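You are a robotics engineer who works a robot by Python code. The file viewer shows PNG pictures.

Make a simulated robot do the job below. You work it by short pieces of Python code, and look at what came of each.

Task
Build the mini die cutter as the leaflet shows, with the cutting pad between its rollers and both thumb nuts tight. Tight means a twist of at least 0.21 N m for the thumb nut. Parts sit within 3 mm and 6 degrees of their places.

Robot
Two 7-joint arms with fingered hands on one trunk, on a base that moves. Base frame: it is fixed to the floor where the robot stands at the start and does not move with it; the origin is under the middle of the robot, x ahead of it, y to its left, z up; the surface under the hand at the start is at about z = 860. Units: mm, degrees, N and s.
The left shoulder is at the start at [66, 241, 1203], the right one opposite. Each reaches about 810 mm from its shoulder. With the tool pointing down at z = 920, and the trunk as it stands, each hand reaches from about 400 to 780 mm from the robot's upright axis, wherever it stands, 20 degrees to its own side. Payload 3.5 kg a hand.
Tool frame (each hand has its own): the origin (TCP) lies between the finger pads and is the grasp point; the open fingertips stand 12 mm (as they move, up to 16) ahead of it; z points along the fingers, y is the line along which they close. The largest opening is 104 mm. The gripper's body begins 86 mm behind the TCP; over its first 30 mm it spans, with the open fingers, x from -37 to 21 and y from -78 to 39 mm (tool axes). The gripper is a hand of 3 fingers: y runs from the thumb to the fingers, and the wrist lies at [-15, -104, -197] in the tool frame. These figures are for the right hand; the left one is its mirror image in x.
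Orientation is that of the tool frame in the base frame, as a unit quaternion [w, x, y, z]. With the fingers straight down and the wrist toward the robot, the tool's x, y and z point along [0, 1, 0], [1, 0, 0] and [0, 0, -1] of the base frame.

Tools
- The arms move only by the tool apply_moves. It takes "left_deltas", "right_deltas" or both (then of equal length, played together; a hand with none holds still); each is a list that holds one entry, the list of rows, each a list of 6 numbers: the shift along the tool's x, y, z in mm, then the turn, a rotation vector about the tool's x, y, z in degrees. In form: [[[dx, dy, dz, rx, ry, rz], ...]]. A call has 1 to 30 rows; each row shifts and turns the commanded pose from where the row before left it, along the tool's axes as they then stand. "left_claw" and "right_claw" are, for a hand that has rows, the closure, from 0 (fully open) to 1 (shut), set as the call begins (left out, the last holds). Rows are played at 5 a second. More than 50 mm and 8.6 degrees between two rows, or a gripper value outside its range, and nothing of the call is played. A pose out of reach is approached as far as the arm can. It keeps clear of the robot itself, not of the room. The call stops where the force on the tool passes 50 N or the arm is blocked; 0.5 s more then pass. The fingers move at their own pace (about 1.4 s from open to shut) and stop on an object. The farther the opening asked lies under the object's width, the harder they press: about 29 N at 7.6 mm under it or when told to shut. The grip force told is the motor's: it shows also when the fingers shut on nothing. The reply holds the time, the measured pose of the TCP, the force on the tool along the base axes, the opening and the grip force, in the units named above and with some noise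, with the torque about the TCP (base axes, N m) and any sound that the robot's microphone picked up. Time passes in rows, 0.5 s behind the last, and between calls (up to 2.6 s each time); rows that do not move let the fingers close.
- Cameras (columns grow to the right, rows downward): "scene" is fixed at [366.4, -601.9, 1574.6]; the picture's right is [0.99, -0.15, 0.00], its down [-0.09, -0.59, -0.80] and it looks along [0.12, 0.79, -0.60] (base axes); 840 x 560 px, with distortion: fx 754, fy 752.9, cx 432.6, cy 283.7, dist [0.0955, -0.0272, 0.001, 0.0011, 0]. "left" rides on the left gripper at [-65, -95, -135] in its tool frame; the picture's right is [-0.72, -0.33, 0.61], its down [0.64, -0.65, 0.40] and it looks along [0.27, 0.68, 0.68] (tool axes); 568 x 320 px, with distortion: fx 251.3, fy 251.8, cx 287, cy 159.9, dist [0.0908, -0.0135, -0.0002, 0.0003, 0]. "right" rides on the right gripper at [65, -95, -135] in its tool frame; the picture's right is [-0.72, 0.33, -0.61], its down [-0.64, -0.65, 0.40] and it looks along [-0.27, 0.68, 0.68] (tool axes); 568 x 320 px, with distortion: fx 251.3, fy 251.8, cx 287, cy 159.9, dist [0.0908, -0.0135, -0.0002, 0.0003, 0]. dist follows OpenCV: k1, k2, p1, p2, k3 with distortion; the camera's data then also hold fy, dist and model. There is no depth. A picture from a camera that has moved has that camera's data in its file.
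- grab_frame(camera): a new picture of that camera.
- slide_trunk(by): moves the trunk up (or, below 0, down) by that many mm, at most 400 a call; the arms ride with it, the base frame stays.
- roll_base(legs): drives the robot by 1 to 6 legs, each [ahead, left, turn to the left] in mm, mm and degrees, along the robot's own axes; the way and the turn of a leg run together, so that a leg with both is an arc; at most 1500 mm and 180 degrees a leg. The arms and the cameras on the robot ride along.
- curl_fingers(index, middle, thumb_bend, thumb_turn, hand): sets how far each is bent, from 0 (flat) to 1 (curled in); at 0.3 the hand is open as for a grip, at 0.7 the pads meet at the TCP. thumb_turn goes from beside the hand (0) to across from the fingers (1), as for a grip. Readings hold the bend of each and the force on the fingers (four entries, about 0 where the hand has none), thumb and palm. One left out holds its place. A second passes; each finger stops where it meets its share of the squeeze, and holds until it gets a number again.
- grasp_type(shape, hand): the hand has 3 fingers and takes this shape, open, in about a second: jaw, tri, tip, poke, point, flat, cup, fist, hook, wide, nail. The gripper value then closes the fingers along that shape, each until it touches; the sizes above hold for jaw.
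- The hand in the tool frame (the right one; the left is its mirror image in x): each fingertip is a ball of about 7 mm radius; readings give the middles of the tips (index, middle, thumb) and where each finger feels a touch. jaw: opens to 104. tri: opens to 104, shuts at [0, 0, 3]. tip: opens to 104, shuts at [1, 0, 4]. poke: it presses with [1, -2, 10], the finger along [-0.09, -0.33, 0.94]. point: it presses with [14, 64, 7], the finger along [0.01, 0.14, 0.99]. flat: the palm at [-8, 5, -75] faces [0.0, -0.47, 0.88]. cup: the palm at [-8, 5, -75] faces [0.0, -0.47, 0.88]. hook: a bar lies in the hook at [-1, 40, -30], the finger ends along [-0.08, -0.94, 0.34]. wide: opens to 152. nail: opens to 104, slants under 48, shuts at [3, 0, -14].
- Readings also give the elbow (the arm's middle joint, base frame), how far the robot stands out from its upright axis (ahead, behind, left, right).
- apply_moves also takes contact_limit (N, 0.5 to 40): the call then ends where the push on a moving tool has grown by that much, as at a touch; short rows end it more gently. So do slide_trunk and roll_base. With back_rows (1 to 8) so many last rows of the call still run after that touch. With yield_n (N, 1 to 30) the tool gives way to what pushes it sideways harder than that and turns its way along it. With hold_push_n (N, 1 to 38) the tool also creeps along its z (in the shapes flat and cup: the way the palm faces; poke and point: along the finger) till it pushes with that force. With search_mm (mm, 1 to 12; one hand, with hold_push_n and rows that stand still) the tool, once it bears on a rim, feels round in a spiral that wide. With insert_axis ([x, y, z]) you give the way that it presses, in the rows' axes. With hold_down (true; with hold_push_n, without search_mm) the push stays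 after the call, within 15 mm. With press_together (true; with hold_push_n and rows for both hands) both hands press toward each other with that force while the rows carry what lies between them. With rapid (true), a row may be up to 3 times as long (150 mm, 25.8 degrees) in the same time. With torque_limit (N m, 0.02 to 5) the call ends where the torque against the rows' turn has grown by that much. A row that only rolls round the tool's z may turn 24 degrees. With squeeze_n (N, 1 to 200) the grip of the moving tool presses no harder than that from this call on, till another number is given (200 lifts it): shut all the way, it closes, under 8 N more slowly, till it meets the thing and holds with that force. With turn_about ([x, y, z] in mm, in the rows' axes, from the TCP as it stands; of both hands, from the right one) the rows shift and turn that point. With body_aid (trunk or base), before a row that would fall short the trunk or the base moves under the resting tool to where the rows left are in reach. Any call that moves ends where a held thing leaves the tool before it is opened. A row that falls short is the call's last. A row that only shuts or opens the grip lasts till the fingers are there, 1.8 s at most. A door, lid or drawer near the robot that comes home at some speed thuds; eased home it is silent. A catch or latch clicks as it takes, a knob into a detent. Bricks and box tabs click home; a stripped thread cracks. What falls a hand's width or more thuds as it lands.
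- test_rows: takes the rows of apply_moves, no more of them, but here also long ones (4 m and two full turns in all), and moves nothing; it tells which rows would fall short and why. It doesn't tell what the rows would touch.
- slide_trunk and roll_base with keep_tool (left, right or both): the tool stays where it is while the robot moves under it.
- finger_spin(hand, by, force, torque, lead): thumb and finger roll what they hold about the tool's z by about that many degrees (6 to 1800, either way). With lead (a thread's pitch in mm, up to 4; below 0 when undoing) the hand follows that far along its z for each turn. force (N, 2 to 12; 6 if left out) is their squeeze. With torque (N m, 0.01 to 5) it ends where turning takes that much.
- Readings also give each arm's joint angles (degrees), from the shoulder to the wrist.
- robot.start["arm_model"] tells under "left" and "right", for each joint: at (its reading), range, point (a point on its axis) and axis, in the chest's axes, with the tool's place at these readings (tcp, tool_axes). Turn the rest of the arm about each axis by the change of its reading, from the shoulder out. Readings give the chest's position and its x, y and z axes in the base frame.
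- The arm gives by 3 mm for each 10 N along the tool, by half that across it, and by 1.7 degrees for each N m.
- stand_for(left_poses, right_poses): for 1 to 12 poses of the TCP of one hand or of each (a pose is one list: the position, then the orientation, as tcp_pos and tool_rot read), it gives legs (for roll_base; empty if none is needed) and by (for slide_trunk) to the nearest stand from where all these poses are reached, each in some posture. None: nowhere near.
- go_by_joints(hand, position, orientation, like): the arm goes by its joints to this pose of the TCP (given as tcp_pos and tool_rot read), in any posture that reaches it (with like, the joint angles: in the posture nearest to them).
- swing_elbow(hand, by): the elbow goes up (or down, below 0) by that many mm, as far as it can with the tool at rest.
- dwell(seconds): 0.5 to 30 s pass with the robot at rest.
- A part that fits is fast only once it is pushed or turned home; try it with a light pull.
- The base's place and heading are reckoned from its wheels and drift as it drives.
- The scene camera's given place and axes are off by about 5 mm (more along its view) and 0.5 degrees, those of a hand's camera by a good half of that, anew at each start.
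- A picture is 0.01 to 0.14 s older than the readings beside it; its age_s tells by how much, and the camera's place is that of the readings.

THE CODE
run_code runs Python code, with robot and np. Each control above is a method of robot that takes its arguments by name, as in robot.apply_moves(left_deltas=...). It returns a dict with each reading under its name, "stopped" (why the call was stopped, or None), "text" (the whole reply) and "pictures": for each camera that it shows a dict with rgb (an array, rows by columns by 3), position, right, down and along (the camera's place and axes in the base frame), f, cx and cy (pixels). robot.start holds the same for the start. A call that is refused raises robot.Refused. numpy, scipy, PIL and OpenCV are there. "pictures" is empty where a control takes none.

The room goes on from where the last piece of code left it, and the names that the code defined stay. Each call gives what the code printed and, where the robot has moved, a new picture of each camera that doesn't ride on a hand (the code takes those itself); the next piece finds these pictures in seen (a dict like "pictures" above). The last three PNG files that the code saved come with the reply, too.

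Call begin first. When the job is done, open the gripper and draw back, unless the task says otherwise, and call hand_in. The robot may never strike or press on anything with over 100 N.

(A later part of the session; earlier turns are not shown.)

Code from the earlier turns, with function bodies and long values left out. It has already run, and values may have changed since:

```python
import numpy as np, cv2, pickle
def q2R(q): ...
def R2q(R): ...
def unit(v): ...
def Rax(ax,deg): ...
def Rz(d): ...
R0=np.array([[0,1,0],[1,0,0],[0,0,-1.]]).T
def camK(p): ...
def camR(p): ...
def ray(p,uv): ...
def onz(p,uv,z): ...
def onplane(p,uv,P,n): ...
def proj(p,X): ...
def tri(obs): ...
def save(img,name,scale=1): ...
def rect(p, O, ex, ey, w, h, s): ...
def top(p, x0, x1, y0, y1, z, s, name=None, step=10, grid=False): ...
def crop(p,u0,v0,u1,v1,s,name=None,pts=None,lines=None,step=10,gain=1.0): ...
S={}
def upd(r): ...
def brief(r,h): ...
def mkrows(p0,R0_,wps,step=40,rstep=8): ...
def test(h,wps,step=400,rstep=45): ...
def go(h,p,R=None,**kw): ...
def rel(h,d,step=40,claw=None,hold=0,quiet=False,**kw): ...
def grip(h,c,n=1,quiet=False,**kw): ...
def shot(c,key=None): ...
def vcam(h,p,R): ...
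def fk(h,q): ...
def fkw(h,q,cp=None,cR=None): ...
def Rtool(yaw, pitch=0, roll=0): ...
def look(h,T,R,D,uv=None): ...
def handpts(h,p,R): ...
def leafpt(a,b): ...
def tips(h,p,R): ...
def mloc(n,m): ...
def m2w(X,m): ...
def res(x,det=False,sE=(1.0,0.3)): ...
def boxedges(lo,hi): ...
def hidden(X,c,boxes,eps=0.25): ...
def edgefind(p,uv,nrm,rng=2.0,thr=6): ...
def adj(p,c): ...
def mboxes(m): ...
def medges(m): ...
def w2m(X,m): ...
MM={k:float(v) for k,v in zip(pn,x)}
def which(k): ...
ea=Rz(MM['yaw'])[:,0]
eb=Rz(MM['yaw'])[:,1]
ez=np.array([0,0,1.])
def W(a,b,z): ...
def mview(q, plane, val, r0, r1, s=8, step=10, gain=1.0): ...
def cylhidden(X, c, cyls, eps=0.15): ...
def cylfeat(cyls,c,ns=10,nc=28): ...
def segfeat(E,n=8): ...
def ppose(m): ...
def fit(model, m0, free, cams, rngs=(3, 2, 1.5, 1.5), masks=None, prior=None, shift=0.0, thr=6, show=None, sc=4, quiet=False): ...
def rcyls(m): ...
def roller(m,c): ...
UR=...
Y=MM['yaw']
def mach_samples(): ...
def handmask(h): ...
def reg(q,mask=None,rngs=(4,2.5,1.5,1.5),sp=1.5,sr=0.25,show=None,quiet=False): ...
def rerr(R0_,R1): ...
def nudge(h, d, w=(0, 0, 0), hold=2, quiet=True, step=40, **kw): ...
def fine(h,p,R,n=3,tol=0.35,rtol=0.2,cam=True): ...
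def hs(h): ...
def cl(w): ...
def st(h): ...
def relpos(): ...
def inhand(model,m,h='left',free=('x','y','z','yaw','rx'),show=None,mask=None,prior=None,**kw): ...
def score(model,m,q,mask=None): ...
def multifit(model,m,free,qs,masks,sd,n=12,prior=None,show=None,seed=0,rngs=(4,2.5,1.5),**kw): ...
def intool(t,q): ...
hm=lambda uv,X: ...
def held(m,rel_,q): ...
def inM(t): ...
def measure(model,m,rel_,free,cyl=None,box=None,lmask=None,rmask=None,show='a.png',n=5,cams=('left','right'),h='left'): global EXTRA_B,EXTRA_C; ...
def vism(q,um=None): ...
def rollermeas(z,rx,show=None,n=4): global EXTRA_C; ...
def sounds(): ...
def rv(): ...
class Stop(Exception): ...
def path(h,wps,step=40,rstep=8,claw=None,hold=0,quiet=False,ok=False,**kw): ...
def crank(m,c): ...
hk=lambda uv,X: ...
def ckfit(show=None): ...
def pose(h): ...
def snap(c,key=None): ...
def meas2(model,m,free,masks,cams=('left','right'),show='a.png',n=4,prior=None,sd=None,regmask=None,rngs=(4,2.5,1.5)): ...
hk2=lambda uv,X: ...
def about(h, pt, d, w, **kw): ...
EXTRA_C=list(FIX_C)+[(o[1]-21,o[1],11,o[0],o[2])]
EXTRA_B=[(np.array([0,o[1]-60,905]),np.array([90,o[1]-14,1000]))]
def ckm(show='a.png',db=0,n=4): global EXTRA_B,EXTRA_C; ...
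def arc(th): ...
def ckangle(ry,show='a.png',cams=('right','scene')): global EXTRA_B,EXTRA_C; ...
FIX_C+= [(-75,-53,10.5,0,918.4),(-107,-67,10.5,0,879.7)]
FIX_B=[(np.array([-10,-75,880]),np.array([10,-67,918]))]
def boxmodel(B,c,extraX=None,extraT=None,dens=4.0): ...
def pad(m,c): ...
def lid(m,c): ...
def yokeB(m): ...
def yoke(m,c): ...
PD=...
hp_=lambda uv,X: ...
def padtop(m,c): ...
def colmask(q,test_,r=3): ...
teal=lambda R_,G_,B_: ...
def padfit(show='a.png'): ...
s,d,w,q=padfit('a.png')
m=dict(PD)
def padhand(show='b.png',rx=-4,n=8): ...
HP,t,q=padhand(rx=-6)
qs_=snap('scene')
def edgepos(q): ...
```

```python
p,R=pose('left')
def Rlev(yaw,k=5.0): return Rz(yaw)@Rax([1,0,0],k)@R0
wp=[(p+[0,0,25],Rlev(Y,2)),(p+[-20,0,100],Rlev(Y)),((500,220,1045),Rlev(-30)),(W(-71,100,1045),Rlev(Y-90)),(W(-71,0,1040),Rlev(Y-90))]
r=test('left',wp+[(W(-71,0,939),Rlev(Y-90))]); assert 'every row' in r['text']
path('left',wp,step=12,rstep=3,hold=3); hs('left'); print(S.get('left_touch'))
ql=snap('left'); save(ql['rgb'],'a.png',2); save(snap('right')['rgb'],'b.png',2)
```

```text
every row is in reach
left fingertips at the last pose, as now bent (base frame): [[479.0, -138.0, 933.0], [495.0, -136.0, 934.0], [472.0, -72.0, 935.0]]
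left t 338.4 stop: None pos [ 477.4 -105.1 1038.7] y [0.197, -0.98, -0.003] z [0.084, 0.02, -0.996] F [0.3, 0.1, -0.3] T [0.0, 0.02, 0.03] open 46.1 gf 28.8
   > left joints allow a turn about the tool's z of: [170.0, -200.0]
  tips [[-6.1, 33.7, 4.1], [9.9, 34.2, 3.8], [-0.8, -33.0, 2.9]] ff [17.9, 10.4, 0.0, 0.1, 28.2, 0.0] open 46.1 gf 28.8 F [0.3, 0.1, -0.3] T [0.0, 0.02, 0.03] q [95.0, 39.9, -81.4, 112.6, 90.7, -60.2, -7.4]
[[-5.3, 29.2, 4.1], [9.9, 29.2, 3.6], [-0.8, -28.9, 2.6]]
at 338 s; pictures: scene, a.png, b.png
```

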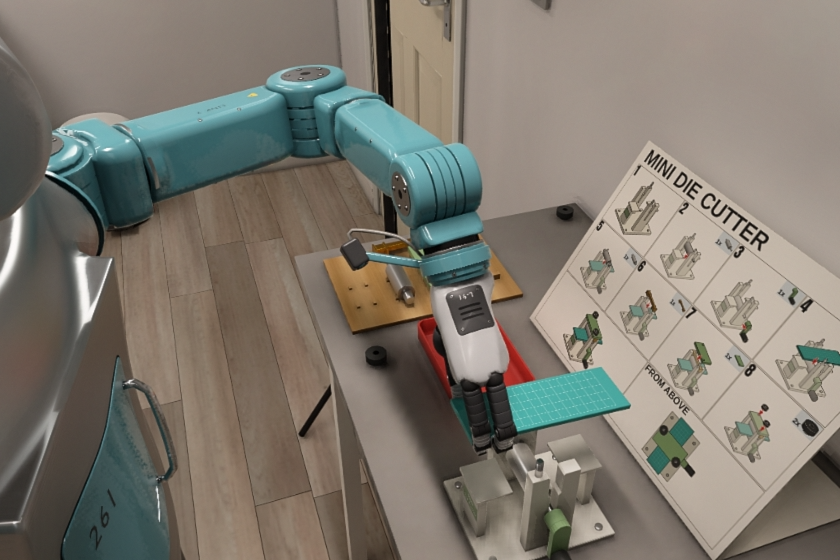

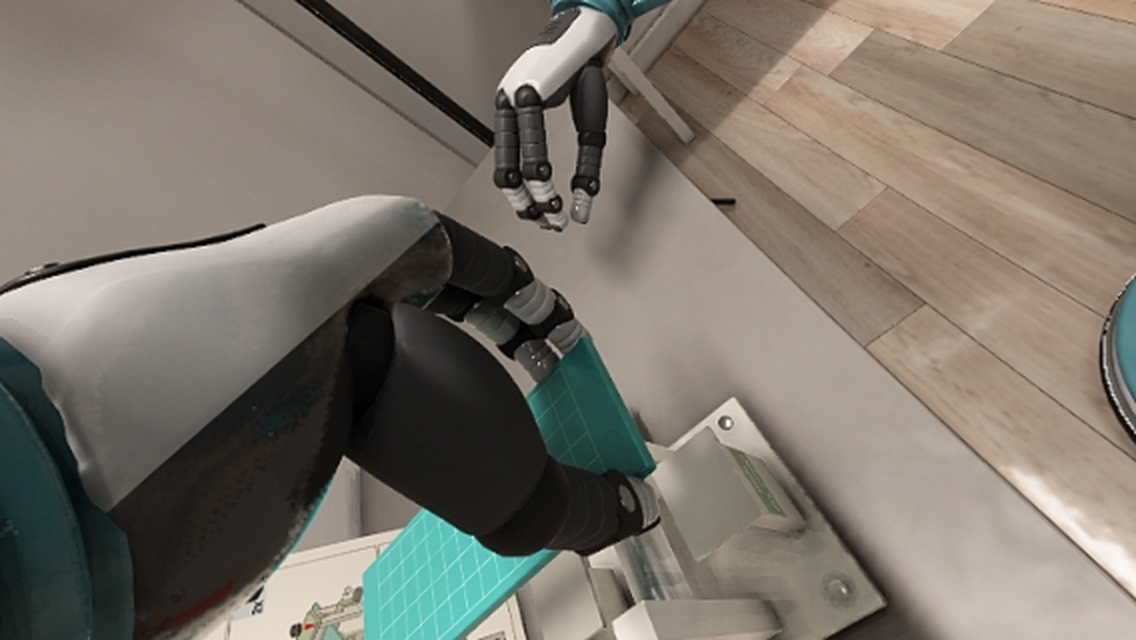

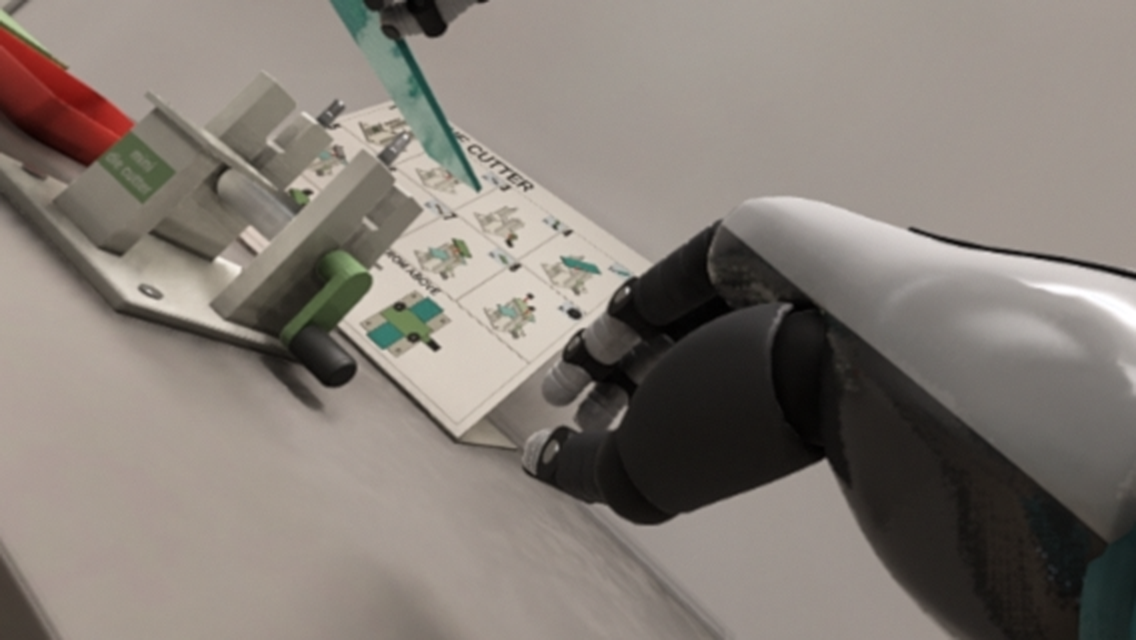

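```python
def boxsil(lo,hi,c,dens=3.5):
    X=[];T=[];V=[]
    lo=np.array(lo,float);hi=np.array(hi,float)
    for A,B in boxedges(lo,hi):
        ax=int(np.argmax(np.abs(B-A))); v=0
        for k in range(3):
            if k!=ax: v+= (c[k]<lo[k]) if A[k]==lo[k] else (c[k]>hi[k])
        n=[20,50,2][ax]
        for t in np.linspace(0.04,0.96,n) if n>2 else (0.4,0.6): X.append(A+(B-A)*t);T.append(unit(B-A));V.append(v==1)
    return np.array(X),np.array(T),np.array(V)
def padsil(m,c): return boxsil((-m['hw'],-m['hl'],-m['th']),(m['hw'],m['hl'],0),c)
def tealpic(q):
    im=q['rgb'].astype(float); v=((im[...,1]+im[...,2])/2-im[...,0])/(im.sum(2)/3+20); g=(np.clip((v+0.05)/0.45,0,1)*255).astype(np.uint8); return dict(q,rgb=np.dstack([g]*3))
def padmeas(m,show='a.png',cams=('left','right','scene'),n=4,free=('x','y','z','yaw','rx','ry'),rngs=(5,3,2,1.5)):
    global EXTRA_B,EXTRA_C
    o=w2m(ppose(m)[0],MM); EXTRA_C=list(FIX_C); EXTRA_B=list(FIX_B)+[(o+[-87,-31,-9],o+[87,31,3])]
    qs=[reg(snap(c),{'left':lambda uv,X:(uv[:,0]>335)|(uv[:,1]>285),'right':handmask('right')}.get(c)) for c in cams]
    ts=[tealpic(q) for q in qs]
    t=multifit(padsil,m,list(free),ts,[vism(q,colmask(q,teal,4)) for q in qs],dict(x=1,y=1,z=1,yaw=1,rx=1,ry=1),n=n,prior=dict(x=3,y=3,z=3,yaw=3,rx=3,ry=3),show=show,rngs=rngs,thr=25)
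    o=w2m(ppose(t)[0],MM); print('pad a %.2f b %.2f ztop %.2f yaw %.2f rx %.2f ry %.2f'%(*o,t['yaw']-Y+90,t['rx'],t['ry'])); return t,qs
PD.update(hw=28.8,hl=84.9,th=5.6)
ql=snap('left'); m=held(PD,(np.array([71,-1.5,7.]),R0.T@Rax([1,0,0],-5.5)),ql); print({k:round(float(v),1) for k,v in m.items()})
t,qs=padmeas(m,n=8)
```

```text
{'x': 547.5, 'y': -92.0, 'z': 1036.5, 'yaw': -78.6, 'rx': -0.5, 'ry': 0.2, 'hw': 28.8, 'hl': 84.9, 'th': 5.6}
reg n 105 med 0.11 [ 0.33  0.19 -0.69 -0.15 -0.03  0.23] shift at machine (a,b,z) [-1.02  0.28 -0.14]
reg n 266 med 0.25 [ 1.77 -0.42 -2.12  0.05  0.03  0.04] shift at machine (a,b,z) [-1.73 -1.81  0.76]
reg n 264 med 0.2 [-0.16  1.18  0.74 -0.05 -0.01  0.02] shift at machine (a,b,z) [ 0.25  0.39 -0.85]
score 0.59
  cam 0 77 med 0.45 []
  cam 1 54 med 0.29 []
  cam 2 118 med 0.52 []
{'x': (547.89, 0.08), 'y': (-92.79, 0.09), 'z': (1031.82, 0.09), 'yaw': (-78.23, 0.1), 'rx': (-3.7, 0.06), 'ry': (0.68, 0.18)}
pad a 2.40 b -1.53 ztop 1031.82 yaw 0.65 rx -3.70 ry 0.68
at 338 s; pictures: a.png
```

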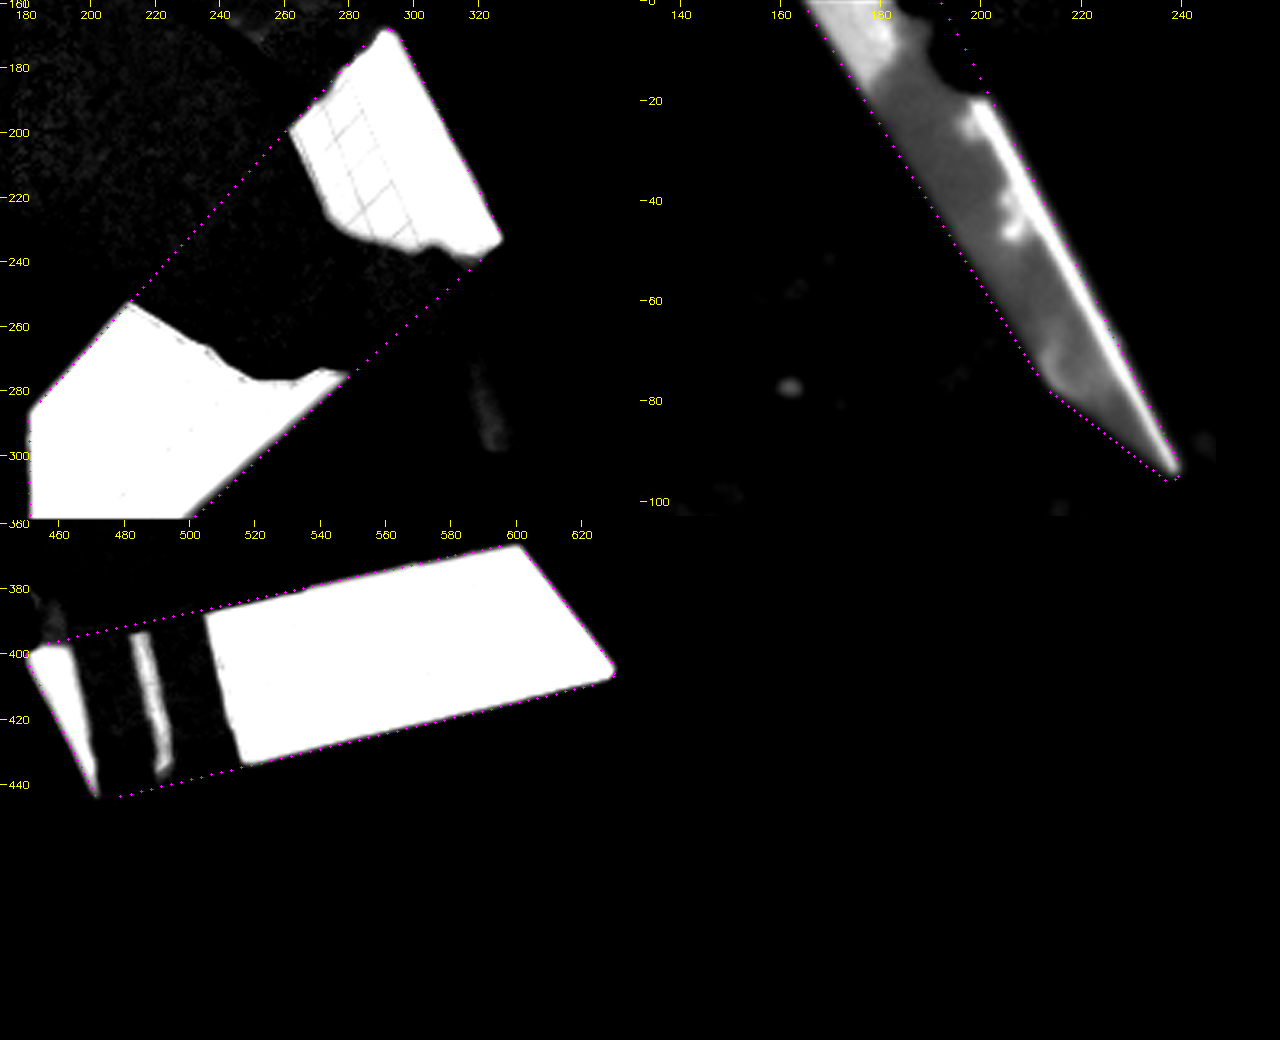

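```python
c=ppose(t)[0]
about('left',c,W(0,0,1025)-c,-3.6*eb-0.68*ea+[0,0,-0.65],step=3,rstep=1,hold=1)
nudge('left',[0,0,-77],step=4,contact_limit=3,hold=3,quiet=False); hs('left')
m=dict(t,yaw=Y-90,rx=0,ry=0); m['x'],m['y'],m['z']=W(0,0,948)
t,qs=padmeas(m); save(qs[1]['rgb'],'b.png',2)
```

```text
left t 344.4 stop: None pos [ 474.3 -100.4  949.3] y [0.183, -0.983, 0.012] z [0.149, 0.016, -0.989] F [0.7, -0.4, -1.1] T [-0.03, 0.01, 0.01] open 46.1 gf 28.9
   > left joints allow a turn about the tool's z of: [180.0, -150.0]
  tips [[-6.1, 33.7, 4.1], [11.6, 33.1, 3.8], [-1.0, -32.4, 2.9]] ff [17.1, 11.9, 0.1, 0.0, 28.9, 0.0] open 46.1 gf 28.9 F [0.7, -0.4, -1.1] T [-0.03, 0.01, 0.01] q [85.4, 42.0, -87.6, 115.2, 75.9, -50.4, -7.7]
reg n 69 med 0.2 [-0.02 -0.08  0.87 -0.07 -0.12  0.44] shift at machine (a,b,z) [-0.16 -0.37 -1.4 ]
reg n 205 med 0.29 [ 0.12 -0.77  0.06  0.12  0.02  0.1 ] shift at machine (a,b,z) [ 0.21  0.11 -0.15]
reg n 269 med 0.22 [-0.13  0.57  0.51 -0.01  0.    0.06] shift at machine (a,b,z) [ 0.06  0.18 -0.62]
score 0.66
  cam 0 65 med 0.23 []
  cam 1 71 med 0.76 []
  cam 2 96 med 0.24 []
{'x': (546.59, 0.07), 'y': (-88.93, 0.08), 'z': (948.43, 0.06), 'yaw': (-79.47, 0.08), 'rx': (0.38, 0.04), 'ry': (-1.03, 0.16)}
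pad a 1.87 b 2.52 ztop 948.43 yaw -0.58 rx 0.38 ry -1.03
at 344 s; pictures: scene, a.png, b.png
```

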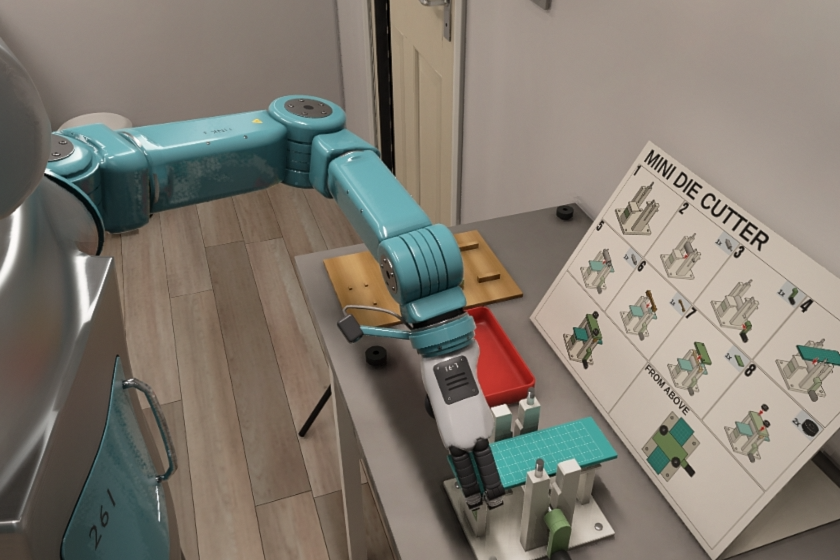

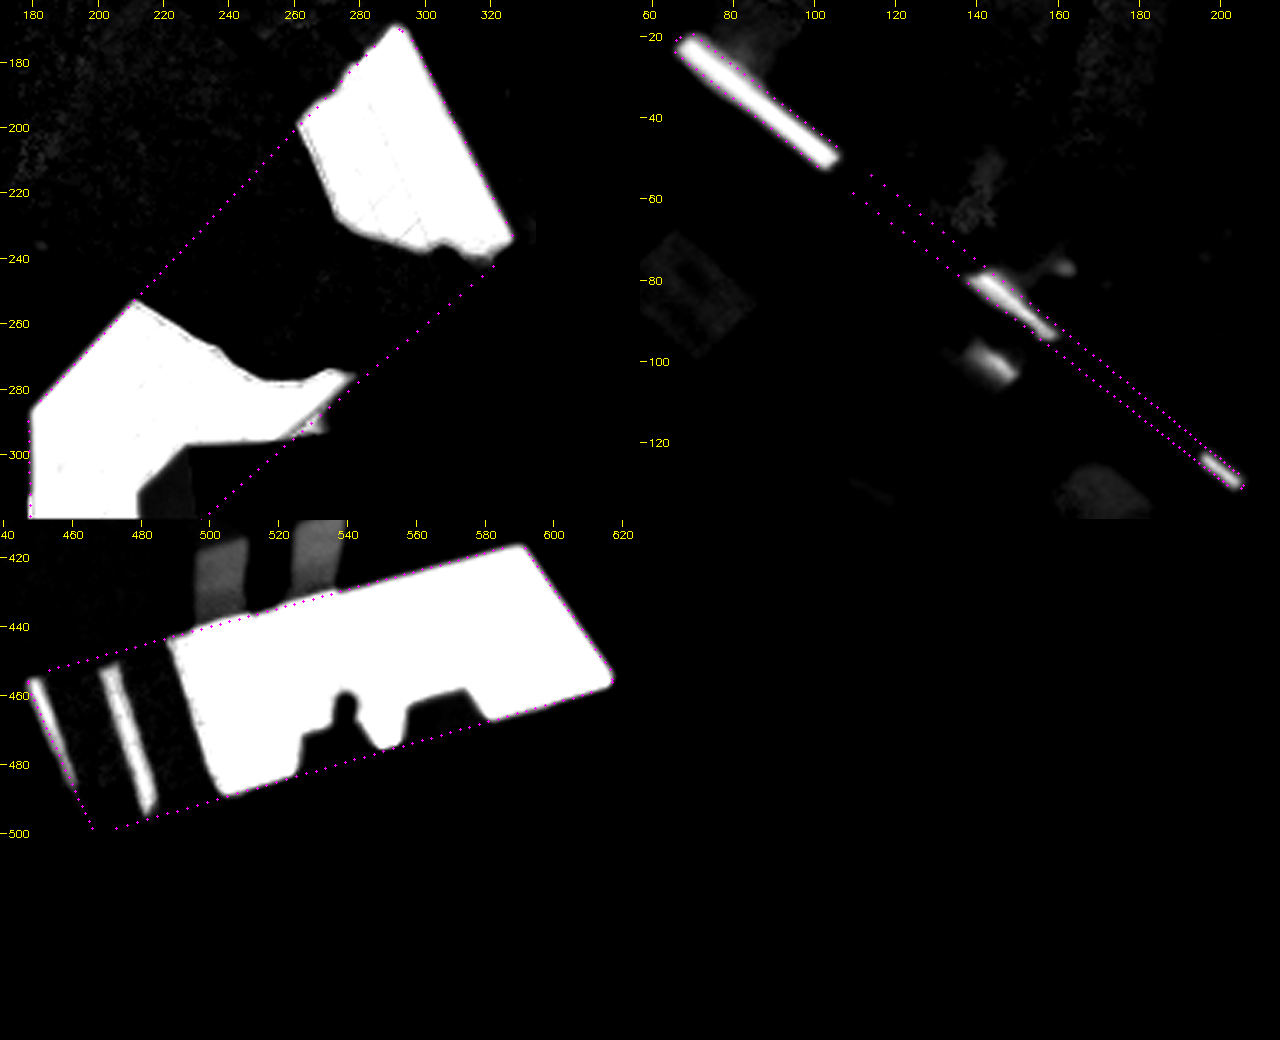

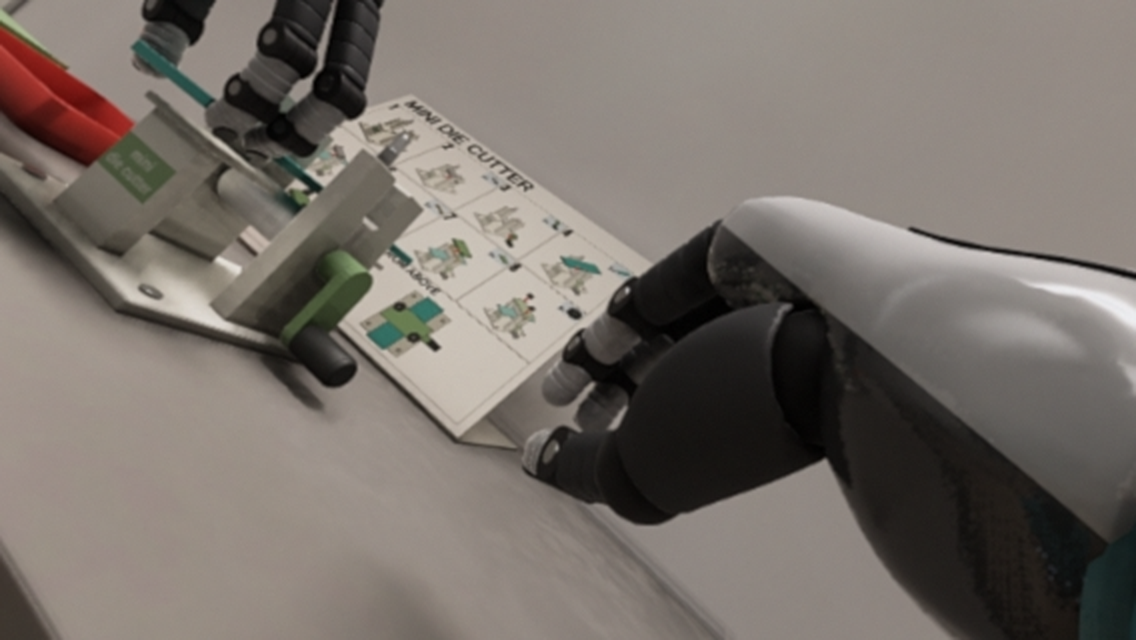

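```python
c=ppose(t)[0]
about('left',c,W(0,0,c[2])-c,0.38*eb+0.9*ea+[0,0,0.55],step=1,rstep=0.5,hold=1)
nudge('left',[0,0,-7.5],step=1,contact_limit=2.5,hold=3,quiet=False)
m=dict(t,yaw=Y-90,rx=0,ry=0,th=5.2); m['x'],m['y'],m['z']=W(0,0,941)
t,qs=padmeas(m,n=2)
```

```text
left t 348.3 stop: None pos [ 476.  -103.6  942.3] y [0.192, -0.981, -0.008] z [0.137, 0.035, -0.99] F [0.5, 0.2, -1.4] T [-0.01, 0.04, -0.01] open 46.4 gf 28.8
   > left joints allow a turn about the tool's z of: [180.0, -150.0]
reg n 54 med 0.13 [ 0.1  -1.07  0.98 -0.09 -0.17  0.4 ] shift at machine (a,b,z) [-0.95 -1.1  -1.36]
reg n 189 med 0.27 [ 1.59 -2.49 -1.89  0.41  0.04  0.19] shift at machine (a,b,z) [-0.98 -1.33  0.37]
reg n 274 med 0.21 [-0.04  0.44  0.3   0.    0.02  0.07] shift at machine (a,b,z) [-0.04  0.07 -0.45]
score 0.67
  cam 0 66 med 0.26 []
  cam 1 64 med 0.52 []
  cam 2 97 med 0.26 []
{'x': (544.59, 0.07), 'y': (-90.41, 0.08), 'z': (940.43, 0.06), 'yaw': (-77.69, 0.08), 'rx': (-0.64, 0.05), 'ry': (-0.89, 0.15)}
pad a -0.38 b 1.44 ztop 940.43 yaw 1.19 rx -0.64 ry -0.89
at 348 s; pictures: scene, a.png
```

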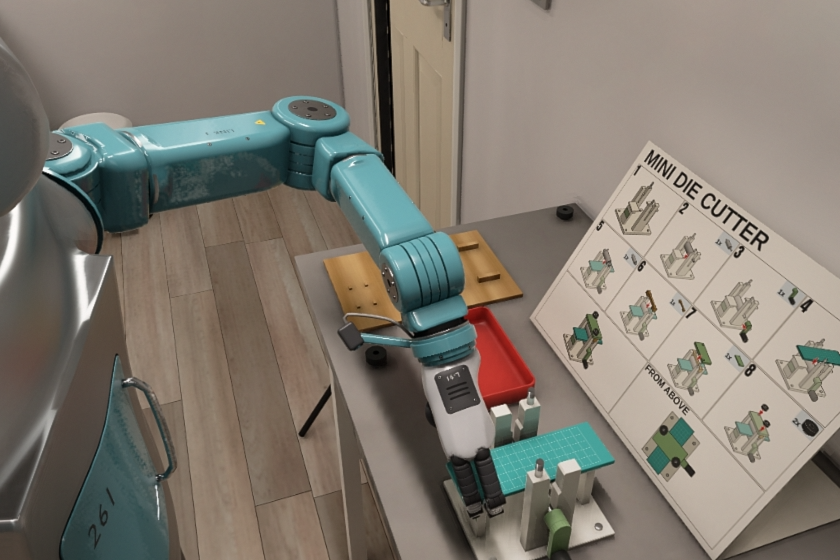

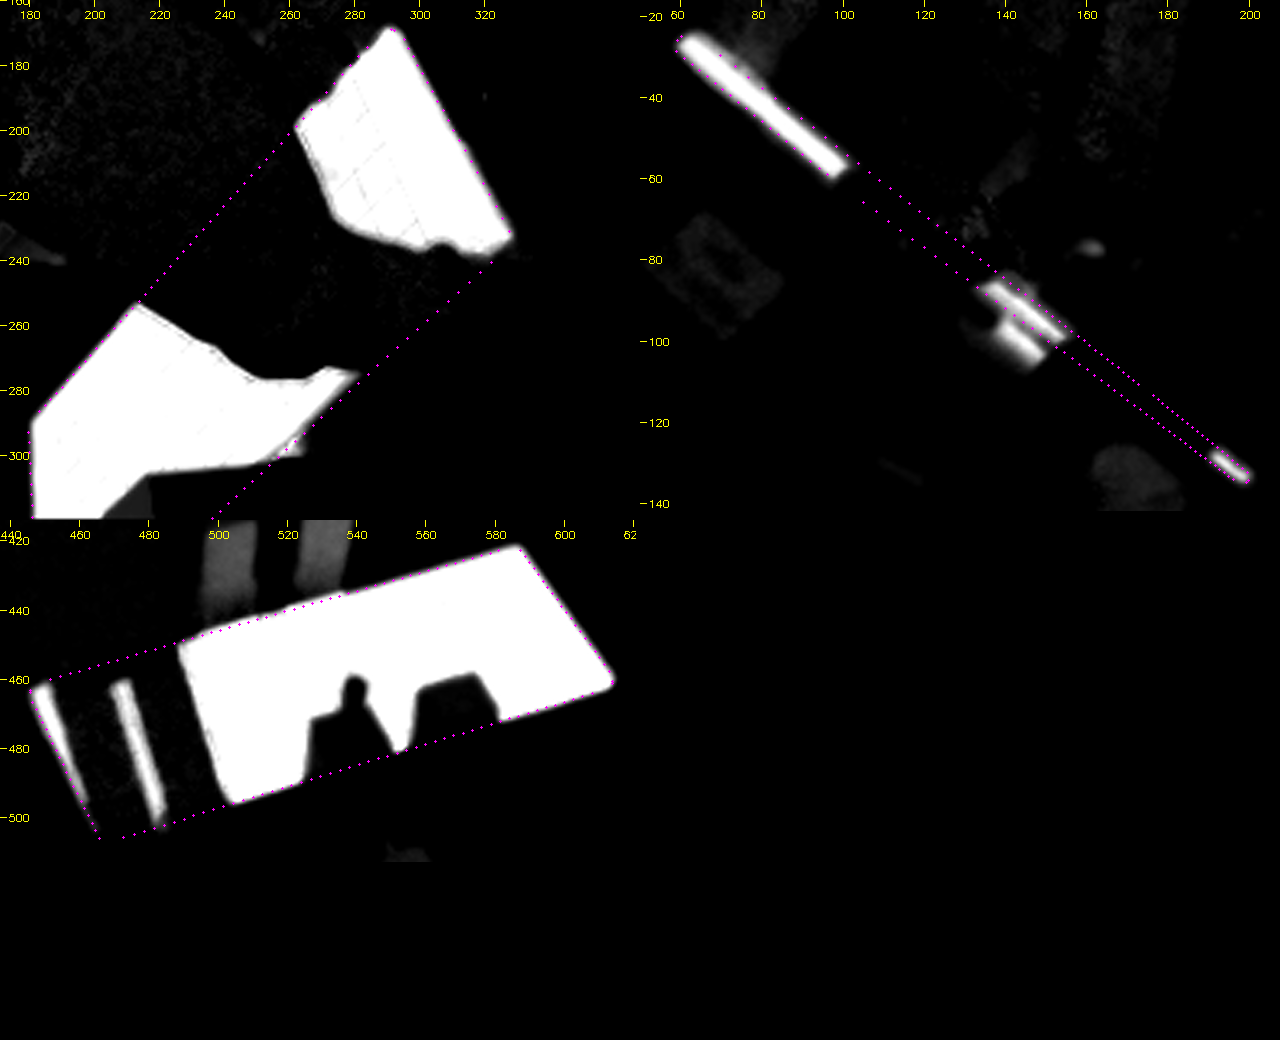

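```python
nudge('left',0.3*ea,[0,0,-1.15],rstep=0.4,hold=2)
r=nudge('left',[0,0,-6],step=0.5,contact_limit=2.0,hold=0,quiet=False); upd(robot.dwell(seconds=0.6)); hs('left')
m=dict(t,yaw=Y-90,rx=0,ry=0); m['x'],m['y'],m['z']=W(0,0,937.7)
t,qs=padmeas(m,n=2,show=None)
o=w2m(ppose(t)[0],MM)
if abs(o[0])<1.2 and abs(o[1])<1.2 and o[2]<939.2:
    grip('left',cl(72),n=1); upd(robot.dwell(seconds=1)); hs('left')
    t,qs=padmeas(m,n=2)
```

```text
left t 351.8 stop: stopped in row 9 (left hand): the force on the tool changed by as much as was asked; the commanded pose now lies on the row's line, as far along as the tool got pos [ 474.4 -105.5  940. ] y [0.174, -0.985, -0.006] z [0.136, 0.03, -0.99] F [-0.9, -0.4, 0.9] T [-0.02, 0.03, -0.01] open 45.8 gf 29.0
   > left joints allow a turn about the tool's z of: [170.0, -150.0]
   > stopped in row 9 (left hand): the force on the tool changed by as much as was asked; the commanded pose now lies on the row's line, as far along as the tool got
  tips [[-6.1, 33.7, 4.1], [11.6, 33.1, 3.8], [0.2, -33.1, 2.8]] ff [17.2, 11.7, 0.0, 0.0, 28.9, 0.0] open 45.8 gf 29.0 F [-0.1, 0.1, -0.1] T [-0.03, 0.06, 0.01] q [85.2, 40.4, -89.1, 113.7, 75.5, -50.2, -7.6]
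reg n 50 med 0.13 [ 0.07 -0.25  1.98 -0.04 -0.02  0.45] shift at machine (a,b,z) [ 0.3  -1.09 -1.88]
reg n 191 med 0.26 [ 1.82 -2.04 -2.36  0.39  0.03  0.07] shift at machine (a,b,z) [-1.37 -1.85  0.57]
reg n 282 med 0.22 [0.01 0.39 0.24 0.   0.02 0.05] shift at machine (a,b,z) [-0.06  0.05 -0.41]
score 0.67
  cam 0 69 med 0.33 []
  cam 1 52 med 0.29 []
  cam 2 93 med 0.32 []
{'x': (545.58, 0.07), 'y': (-93.77, 0.08), 'z': (938.26, 0.07), 'yaw': (-79.69, 0.08), 'rx': (-0.64, 0.05), 'ry': (0.32, 0.16)}
pad a -0.06 b -2.05 ztop 938.26 yaw -0.81 rx -0.64 ry 0.32
at 352 s; pictures: scene
```

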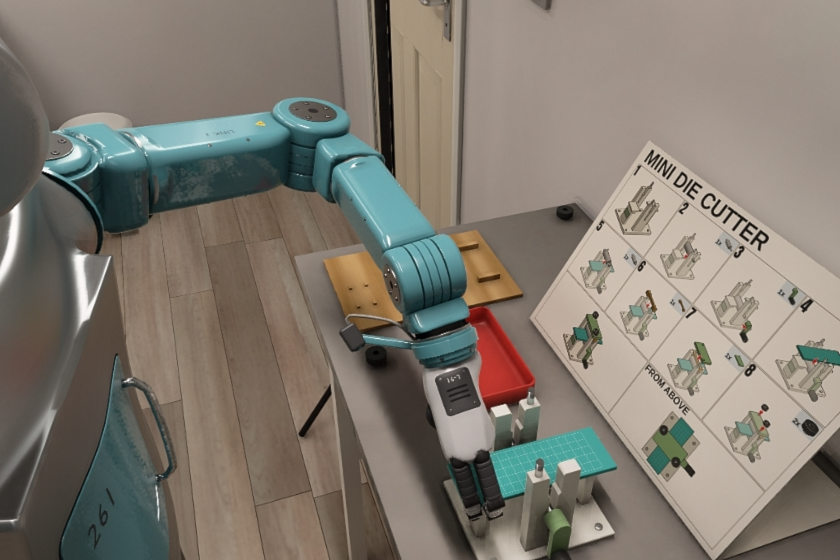

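```python
nudge('left',0.9*eb+0.3*ez,[0,0,0.7],step=0.3,rstep=0.25,hold=3)
t,qs=padmeas(m,n=2,show='a.png'); hs('left')
save(mview(qs[2],'z',938,(-60,60),(-100,100),4,10),'b.png')
```

```text
reg n 55 med 0.16 [ 0.24 -0.07  0.8   0.03 -0.09  0.66] shift at machine (a,b,z) [-0.1   0.35 -1.75]
reg n 189 med 0.27 [ 1.98 -1.89 -1.88  0.28  0.09  0.18] shift at machine (a,b,z) [-1.3  -1.47  0.49]
reg n 282 med 0.22 [-0.08  0.46  0.37 -0.    0.01  0.05] shift at machine (a,b,z) [-0.    0.11 -0.51]
score 0.67
  cam 0 67 med 0.24 []
  cam 1 52 med 0.32 []
  cam 2 92 med 0.22 []
{'x': (545.47, 0.07), 'y': (-91.44, 0.08), 'z': (938.14, 0.07), 'yaw': (-79.06, 0.07), 'rx': (-0.48, 0.04), 'ry': (-0.47, 0.16)}
pad a 0.28 b 0.27 ztop 938.14 yaw -0.18 rx -0.48 ry -0.47
  tips [[-6.1, 33.7, 4.1], [11.6, 33.1, 3.8], [0.2, -33.1, 2.8]] ff [17.1, 11.7, 0.1, 0.0, 28.8, 0.0] open 45.8 gf 29.0 F [0.2, -0.2, -1.4] T [-0.01, 0.03, -0.01] q [85.1, 40.8, -89.1, 114.4, 74.4, -50.1, -6.6]
at 354 s; pictures: scene, a.png, b.png
```

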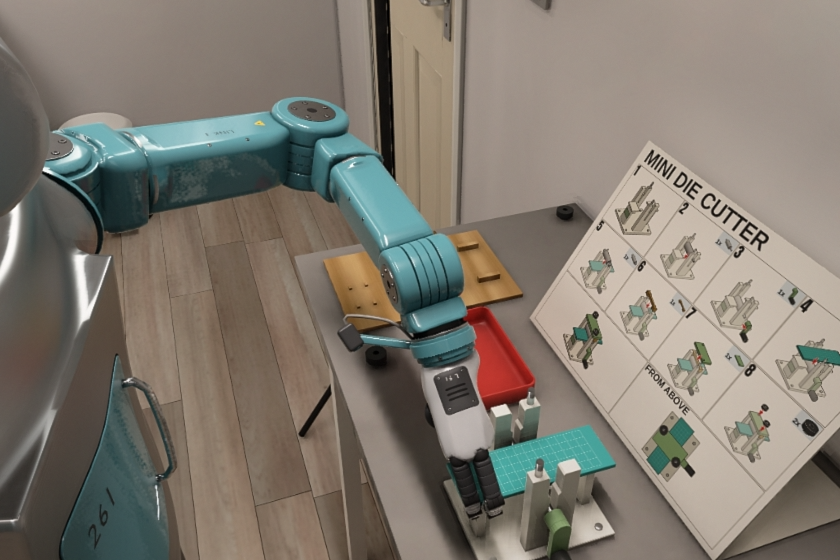

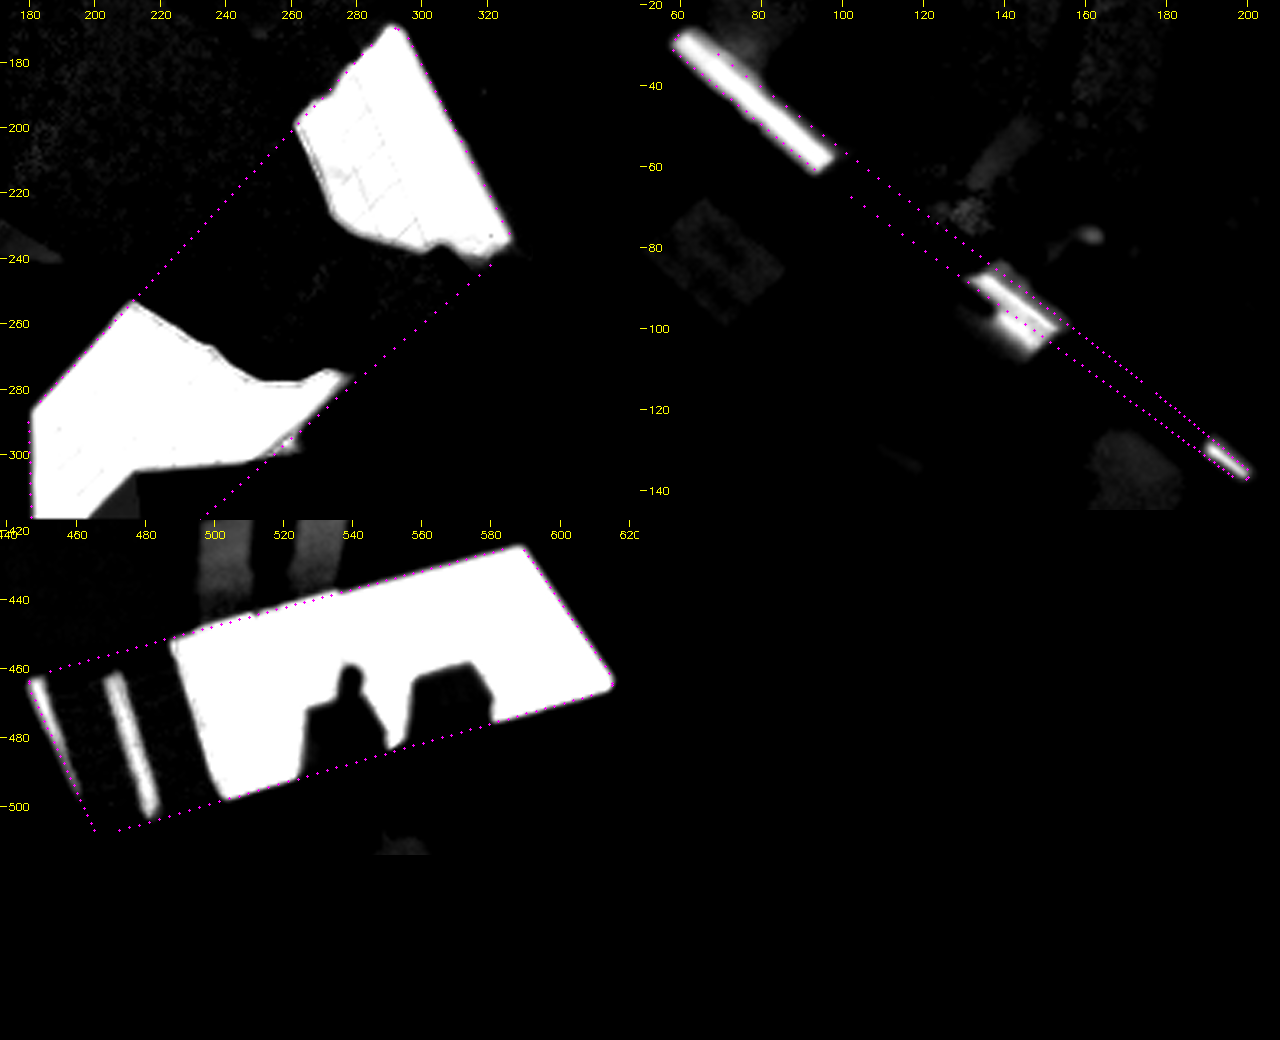

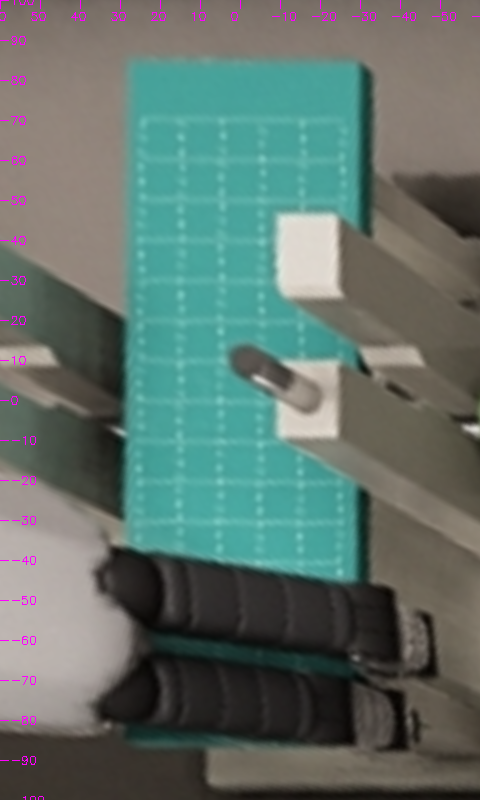

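```python
nudge('left',[0,0,-0.7],step=0.4)
grip('left',cl(74),n=1); upd(robot.dwell(seconds=1)); hs('left')
nudge('left',[0,0,30],step=5,contact_limit=3,hold=0); nudge('left',-10*ea+[0,0,60],step=15,hold=0)
path('left',[(W(-50,80,1050),Rtool(Y-50)),(W(-10,90,1045),Rtool(Y-15))],hold=3)
EXTRA_B=list(FIX_B)+[(np.array([-87,-31,930]),np.array([87,31,940]))]; EXTRA_C=list(FIX_C)
qs=[reg(snap('left'),handmask('left')),reg(snap('scene'))]
t=fit(padtop,dict(m,hw=28.8,hl=85),['x','y','z','yaw'],qs,masks=[vism(q,colmask(q,teal)) for q in qs],prior=dict(z=1),show='a.png'); inM(t)
save(np.hstack([mview(q,'z',t['z'],(-60,60),(-100,100),4,10) for q in qs]),'b.png')
```

```text
left t 356.5 stop: None pos [ 473.3 -103.2  940.9] y [0.186, -0.983, -0.004] z [0.143, 0.031, -0.989] F [0.4, -0.1, 0.0] T [0.0, 0.0, -0.02] open 76.3 gf 0.1
   > left joints allow a turn about the tool's z of: [180.0, -150.0]
  tips [[-6.0, 44.0, 4.3], [10.3, 43.6, 3.5], [-0.7, -46.5, 3.7]] ff [0.0, 0.0, 0.1, 0.1, 0.0, 0.0] open 75.6 gf 0.0 F [0.5, -0.6, 1.1] T [-0.01, -0.05, -0.03] q [85.1, 40.9, -89.0, 114.5, 74.4, -50.1, -6.7]
left t 363.7 stop: None pos [ 518.8   -2.7 1046.6] y [0.997, -0.073, -0.01] z [-0.01, 0.002, -1.0] F [0.2, 0.9, 1.0] T [0.03, 0.01, 0.01] open 75.6 gf 0.0
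   > left joints allow a turn about the tool's z of: [210.0, -140.0]
reg n 324 med 0.12 [-0.69 -0.62 -0.46  0.   -0.    0.08] shift at machine (a,b,z) [ 0.38 -0.2   1.04]
reg n 284 med 0.2 [0.2  0.25 0.12 0.01 0.03 0.04] shift at machine (a,b,z) [-0.06 -0.03 -0.31]
  cam 0 138 med 0.19 []
  cam 1 120 med 0.1 []
{'x': (544.94, 0.04), 'y': (-91.35, 0.04), 'z': (938.36, 0.07), 'yaw': (-78.55, 0.04)}
in frame: a -0.22 b 0.45 z 938.36 yaw -89.67 rx 0.00 ry 0.00
at 364 s; pictures: scene, a.png, b.png
```

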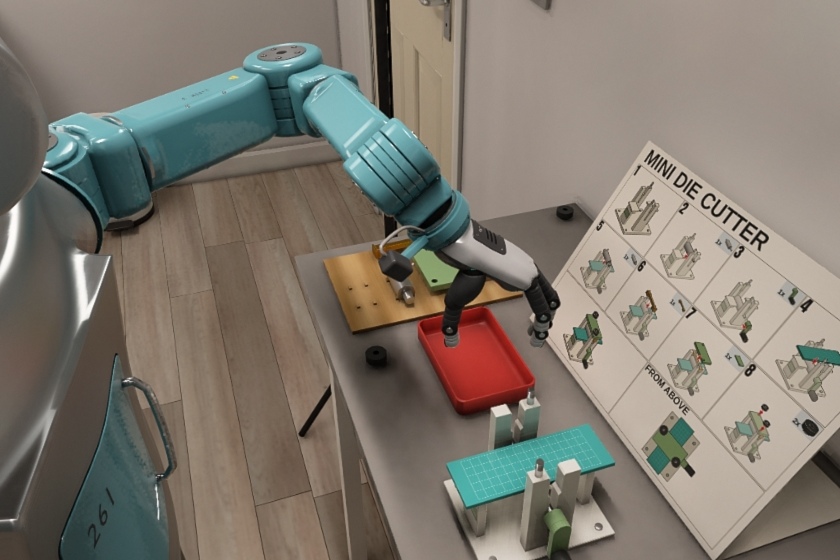

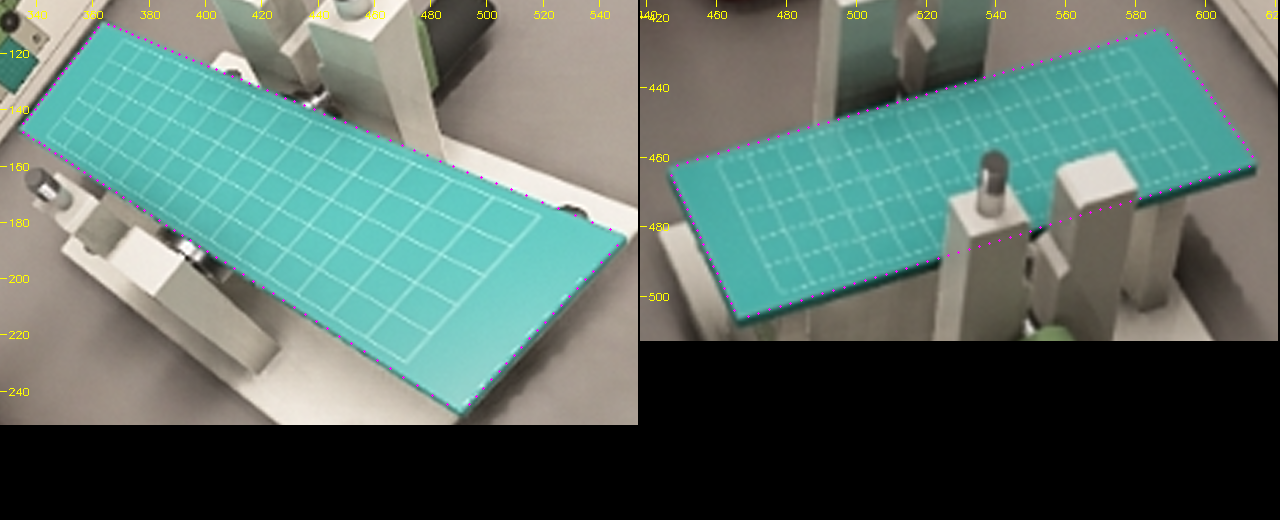

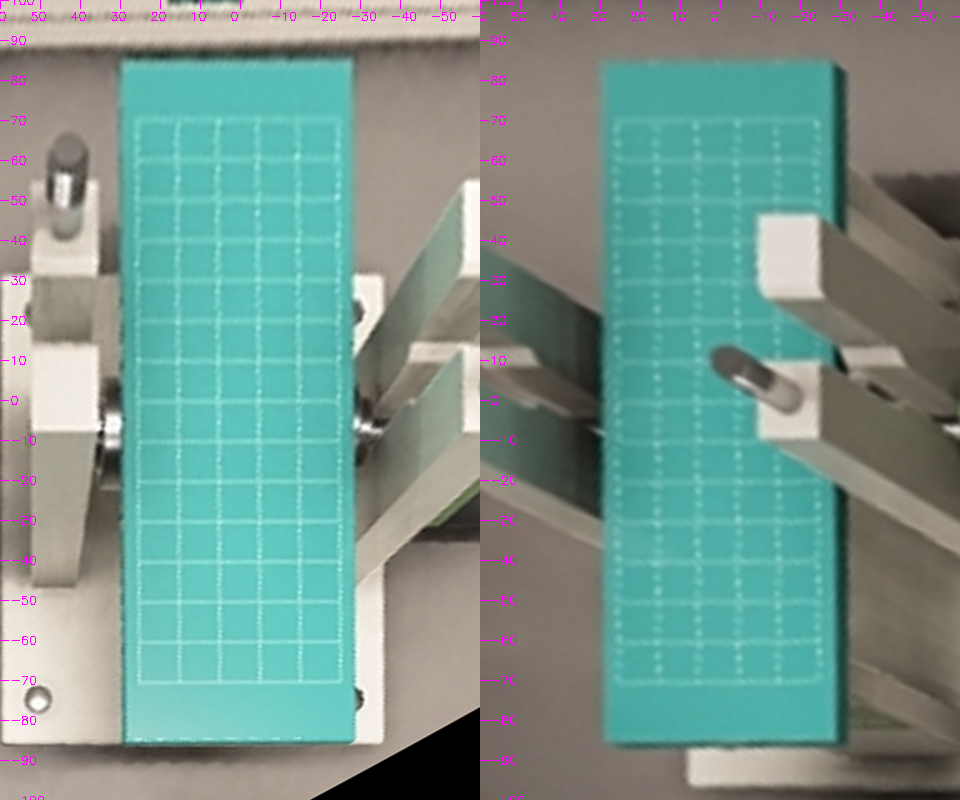

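```python
FIX_B+=[(np.array([-85,-29,932.5]),np.array([85,29.5,938.4]))]
R=Rtool(Y,6); UR['z']=881.3
pg=np.array([UR['x'],UR['y'],UR['z']+2.2])-1.5*eb
wp=[((500,180,1040),R),(pg+[0,0,90],R),(pg+[0,0,40],R)]
r=test('left',wp+[(pg,R)]); assert 'every row' in r['text']
path('left',wp,claw=cl(34),hold=3); hs('left')
hm=lambda uv,X:(uv[:,0]>328)|((uv[:,0]>300)&(uv[:,1]<215))
def urfit(show='a.png'):
    q=snap('left'); t=fit(roller,UR,['x','y','z','yaw'],[q],masks=[hm],prior=dict(z=0.7,yaw=0.5),rngs=(5,3,2,1.5),show=show); s=score(roller,t,q,hm)
    d=np.array([t['x'],t['y'],t['z']+2.2])-1.5*eb-q['tcp']; w=rerr(q['R'],Rtool(Y,6)); print(round(s,2),d,w); return s,d,w,q,t
s,d,w,q,t=urfit(); assert s>0.4
nudge('left',[d[0],d[1],-15],w,step=6,contact_limit=3,hold=3)
s,d,w,q,t=urfit('b.png')
```

```text
every row is in reach
left fingertips at the last pose, as now bent (base frame): [[494.0, 326.0, 884.0], [491.0, 343.0, 884.0], [405.0, 315.0, 875.0]]
left t 366.8 stop: None pos [448.9 324.4 922.1] y [0.975, 0.193, 0.106] z [0.104, 0.02, -0.994] F [0.3, -0.1, 0.5] T [0.03, 0.0, 0.0] open 32.7 gf 0.1
   > left joints allow a turn about the tool's z of: [10.0, -130.0]
  tips [[-6.2, 23.8, 3.8], [11.3, 24.6, 3.8], [-0.6, -25.0, 3.7]] ff [0.0, 0.1, 0.1, 0.0, 0.0, 0.0] open 32.7 gf 0.1 F [0.3, -0.1, 0.5] T [0.03, 0.0, 0.0] q [79.3, 99.9, -94.5, 119.7, 43.8, -37.2, 56.5]
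  cam 0 139 med 0.27 []
{'x': (449.14, 0.37), 'y': (325.31, 0.18), 'z': (880.35, 0.58), 'yaw': (11.07, 0.19)}
0.69 [  1.01   1.93 -39.41] [ 0.06  0.05 -0.13]
  cam 0 140 med 0.27 []
{'x': (450.31, 0.39), 'y': (326.21, 0.19), 'z': (880.01, 0.55), 'yaw': (11.06, 0.22)}
0.72 [  0.11   0.7  -24.82] [ 0.04  0.08 -0.14]
at 368 s; pictures: scene, a.png, b.png
```

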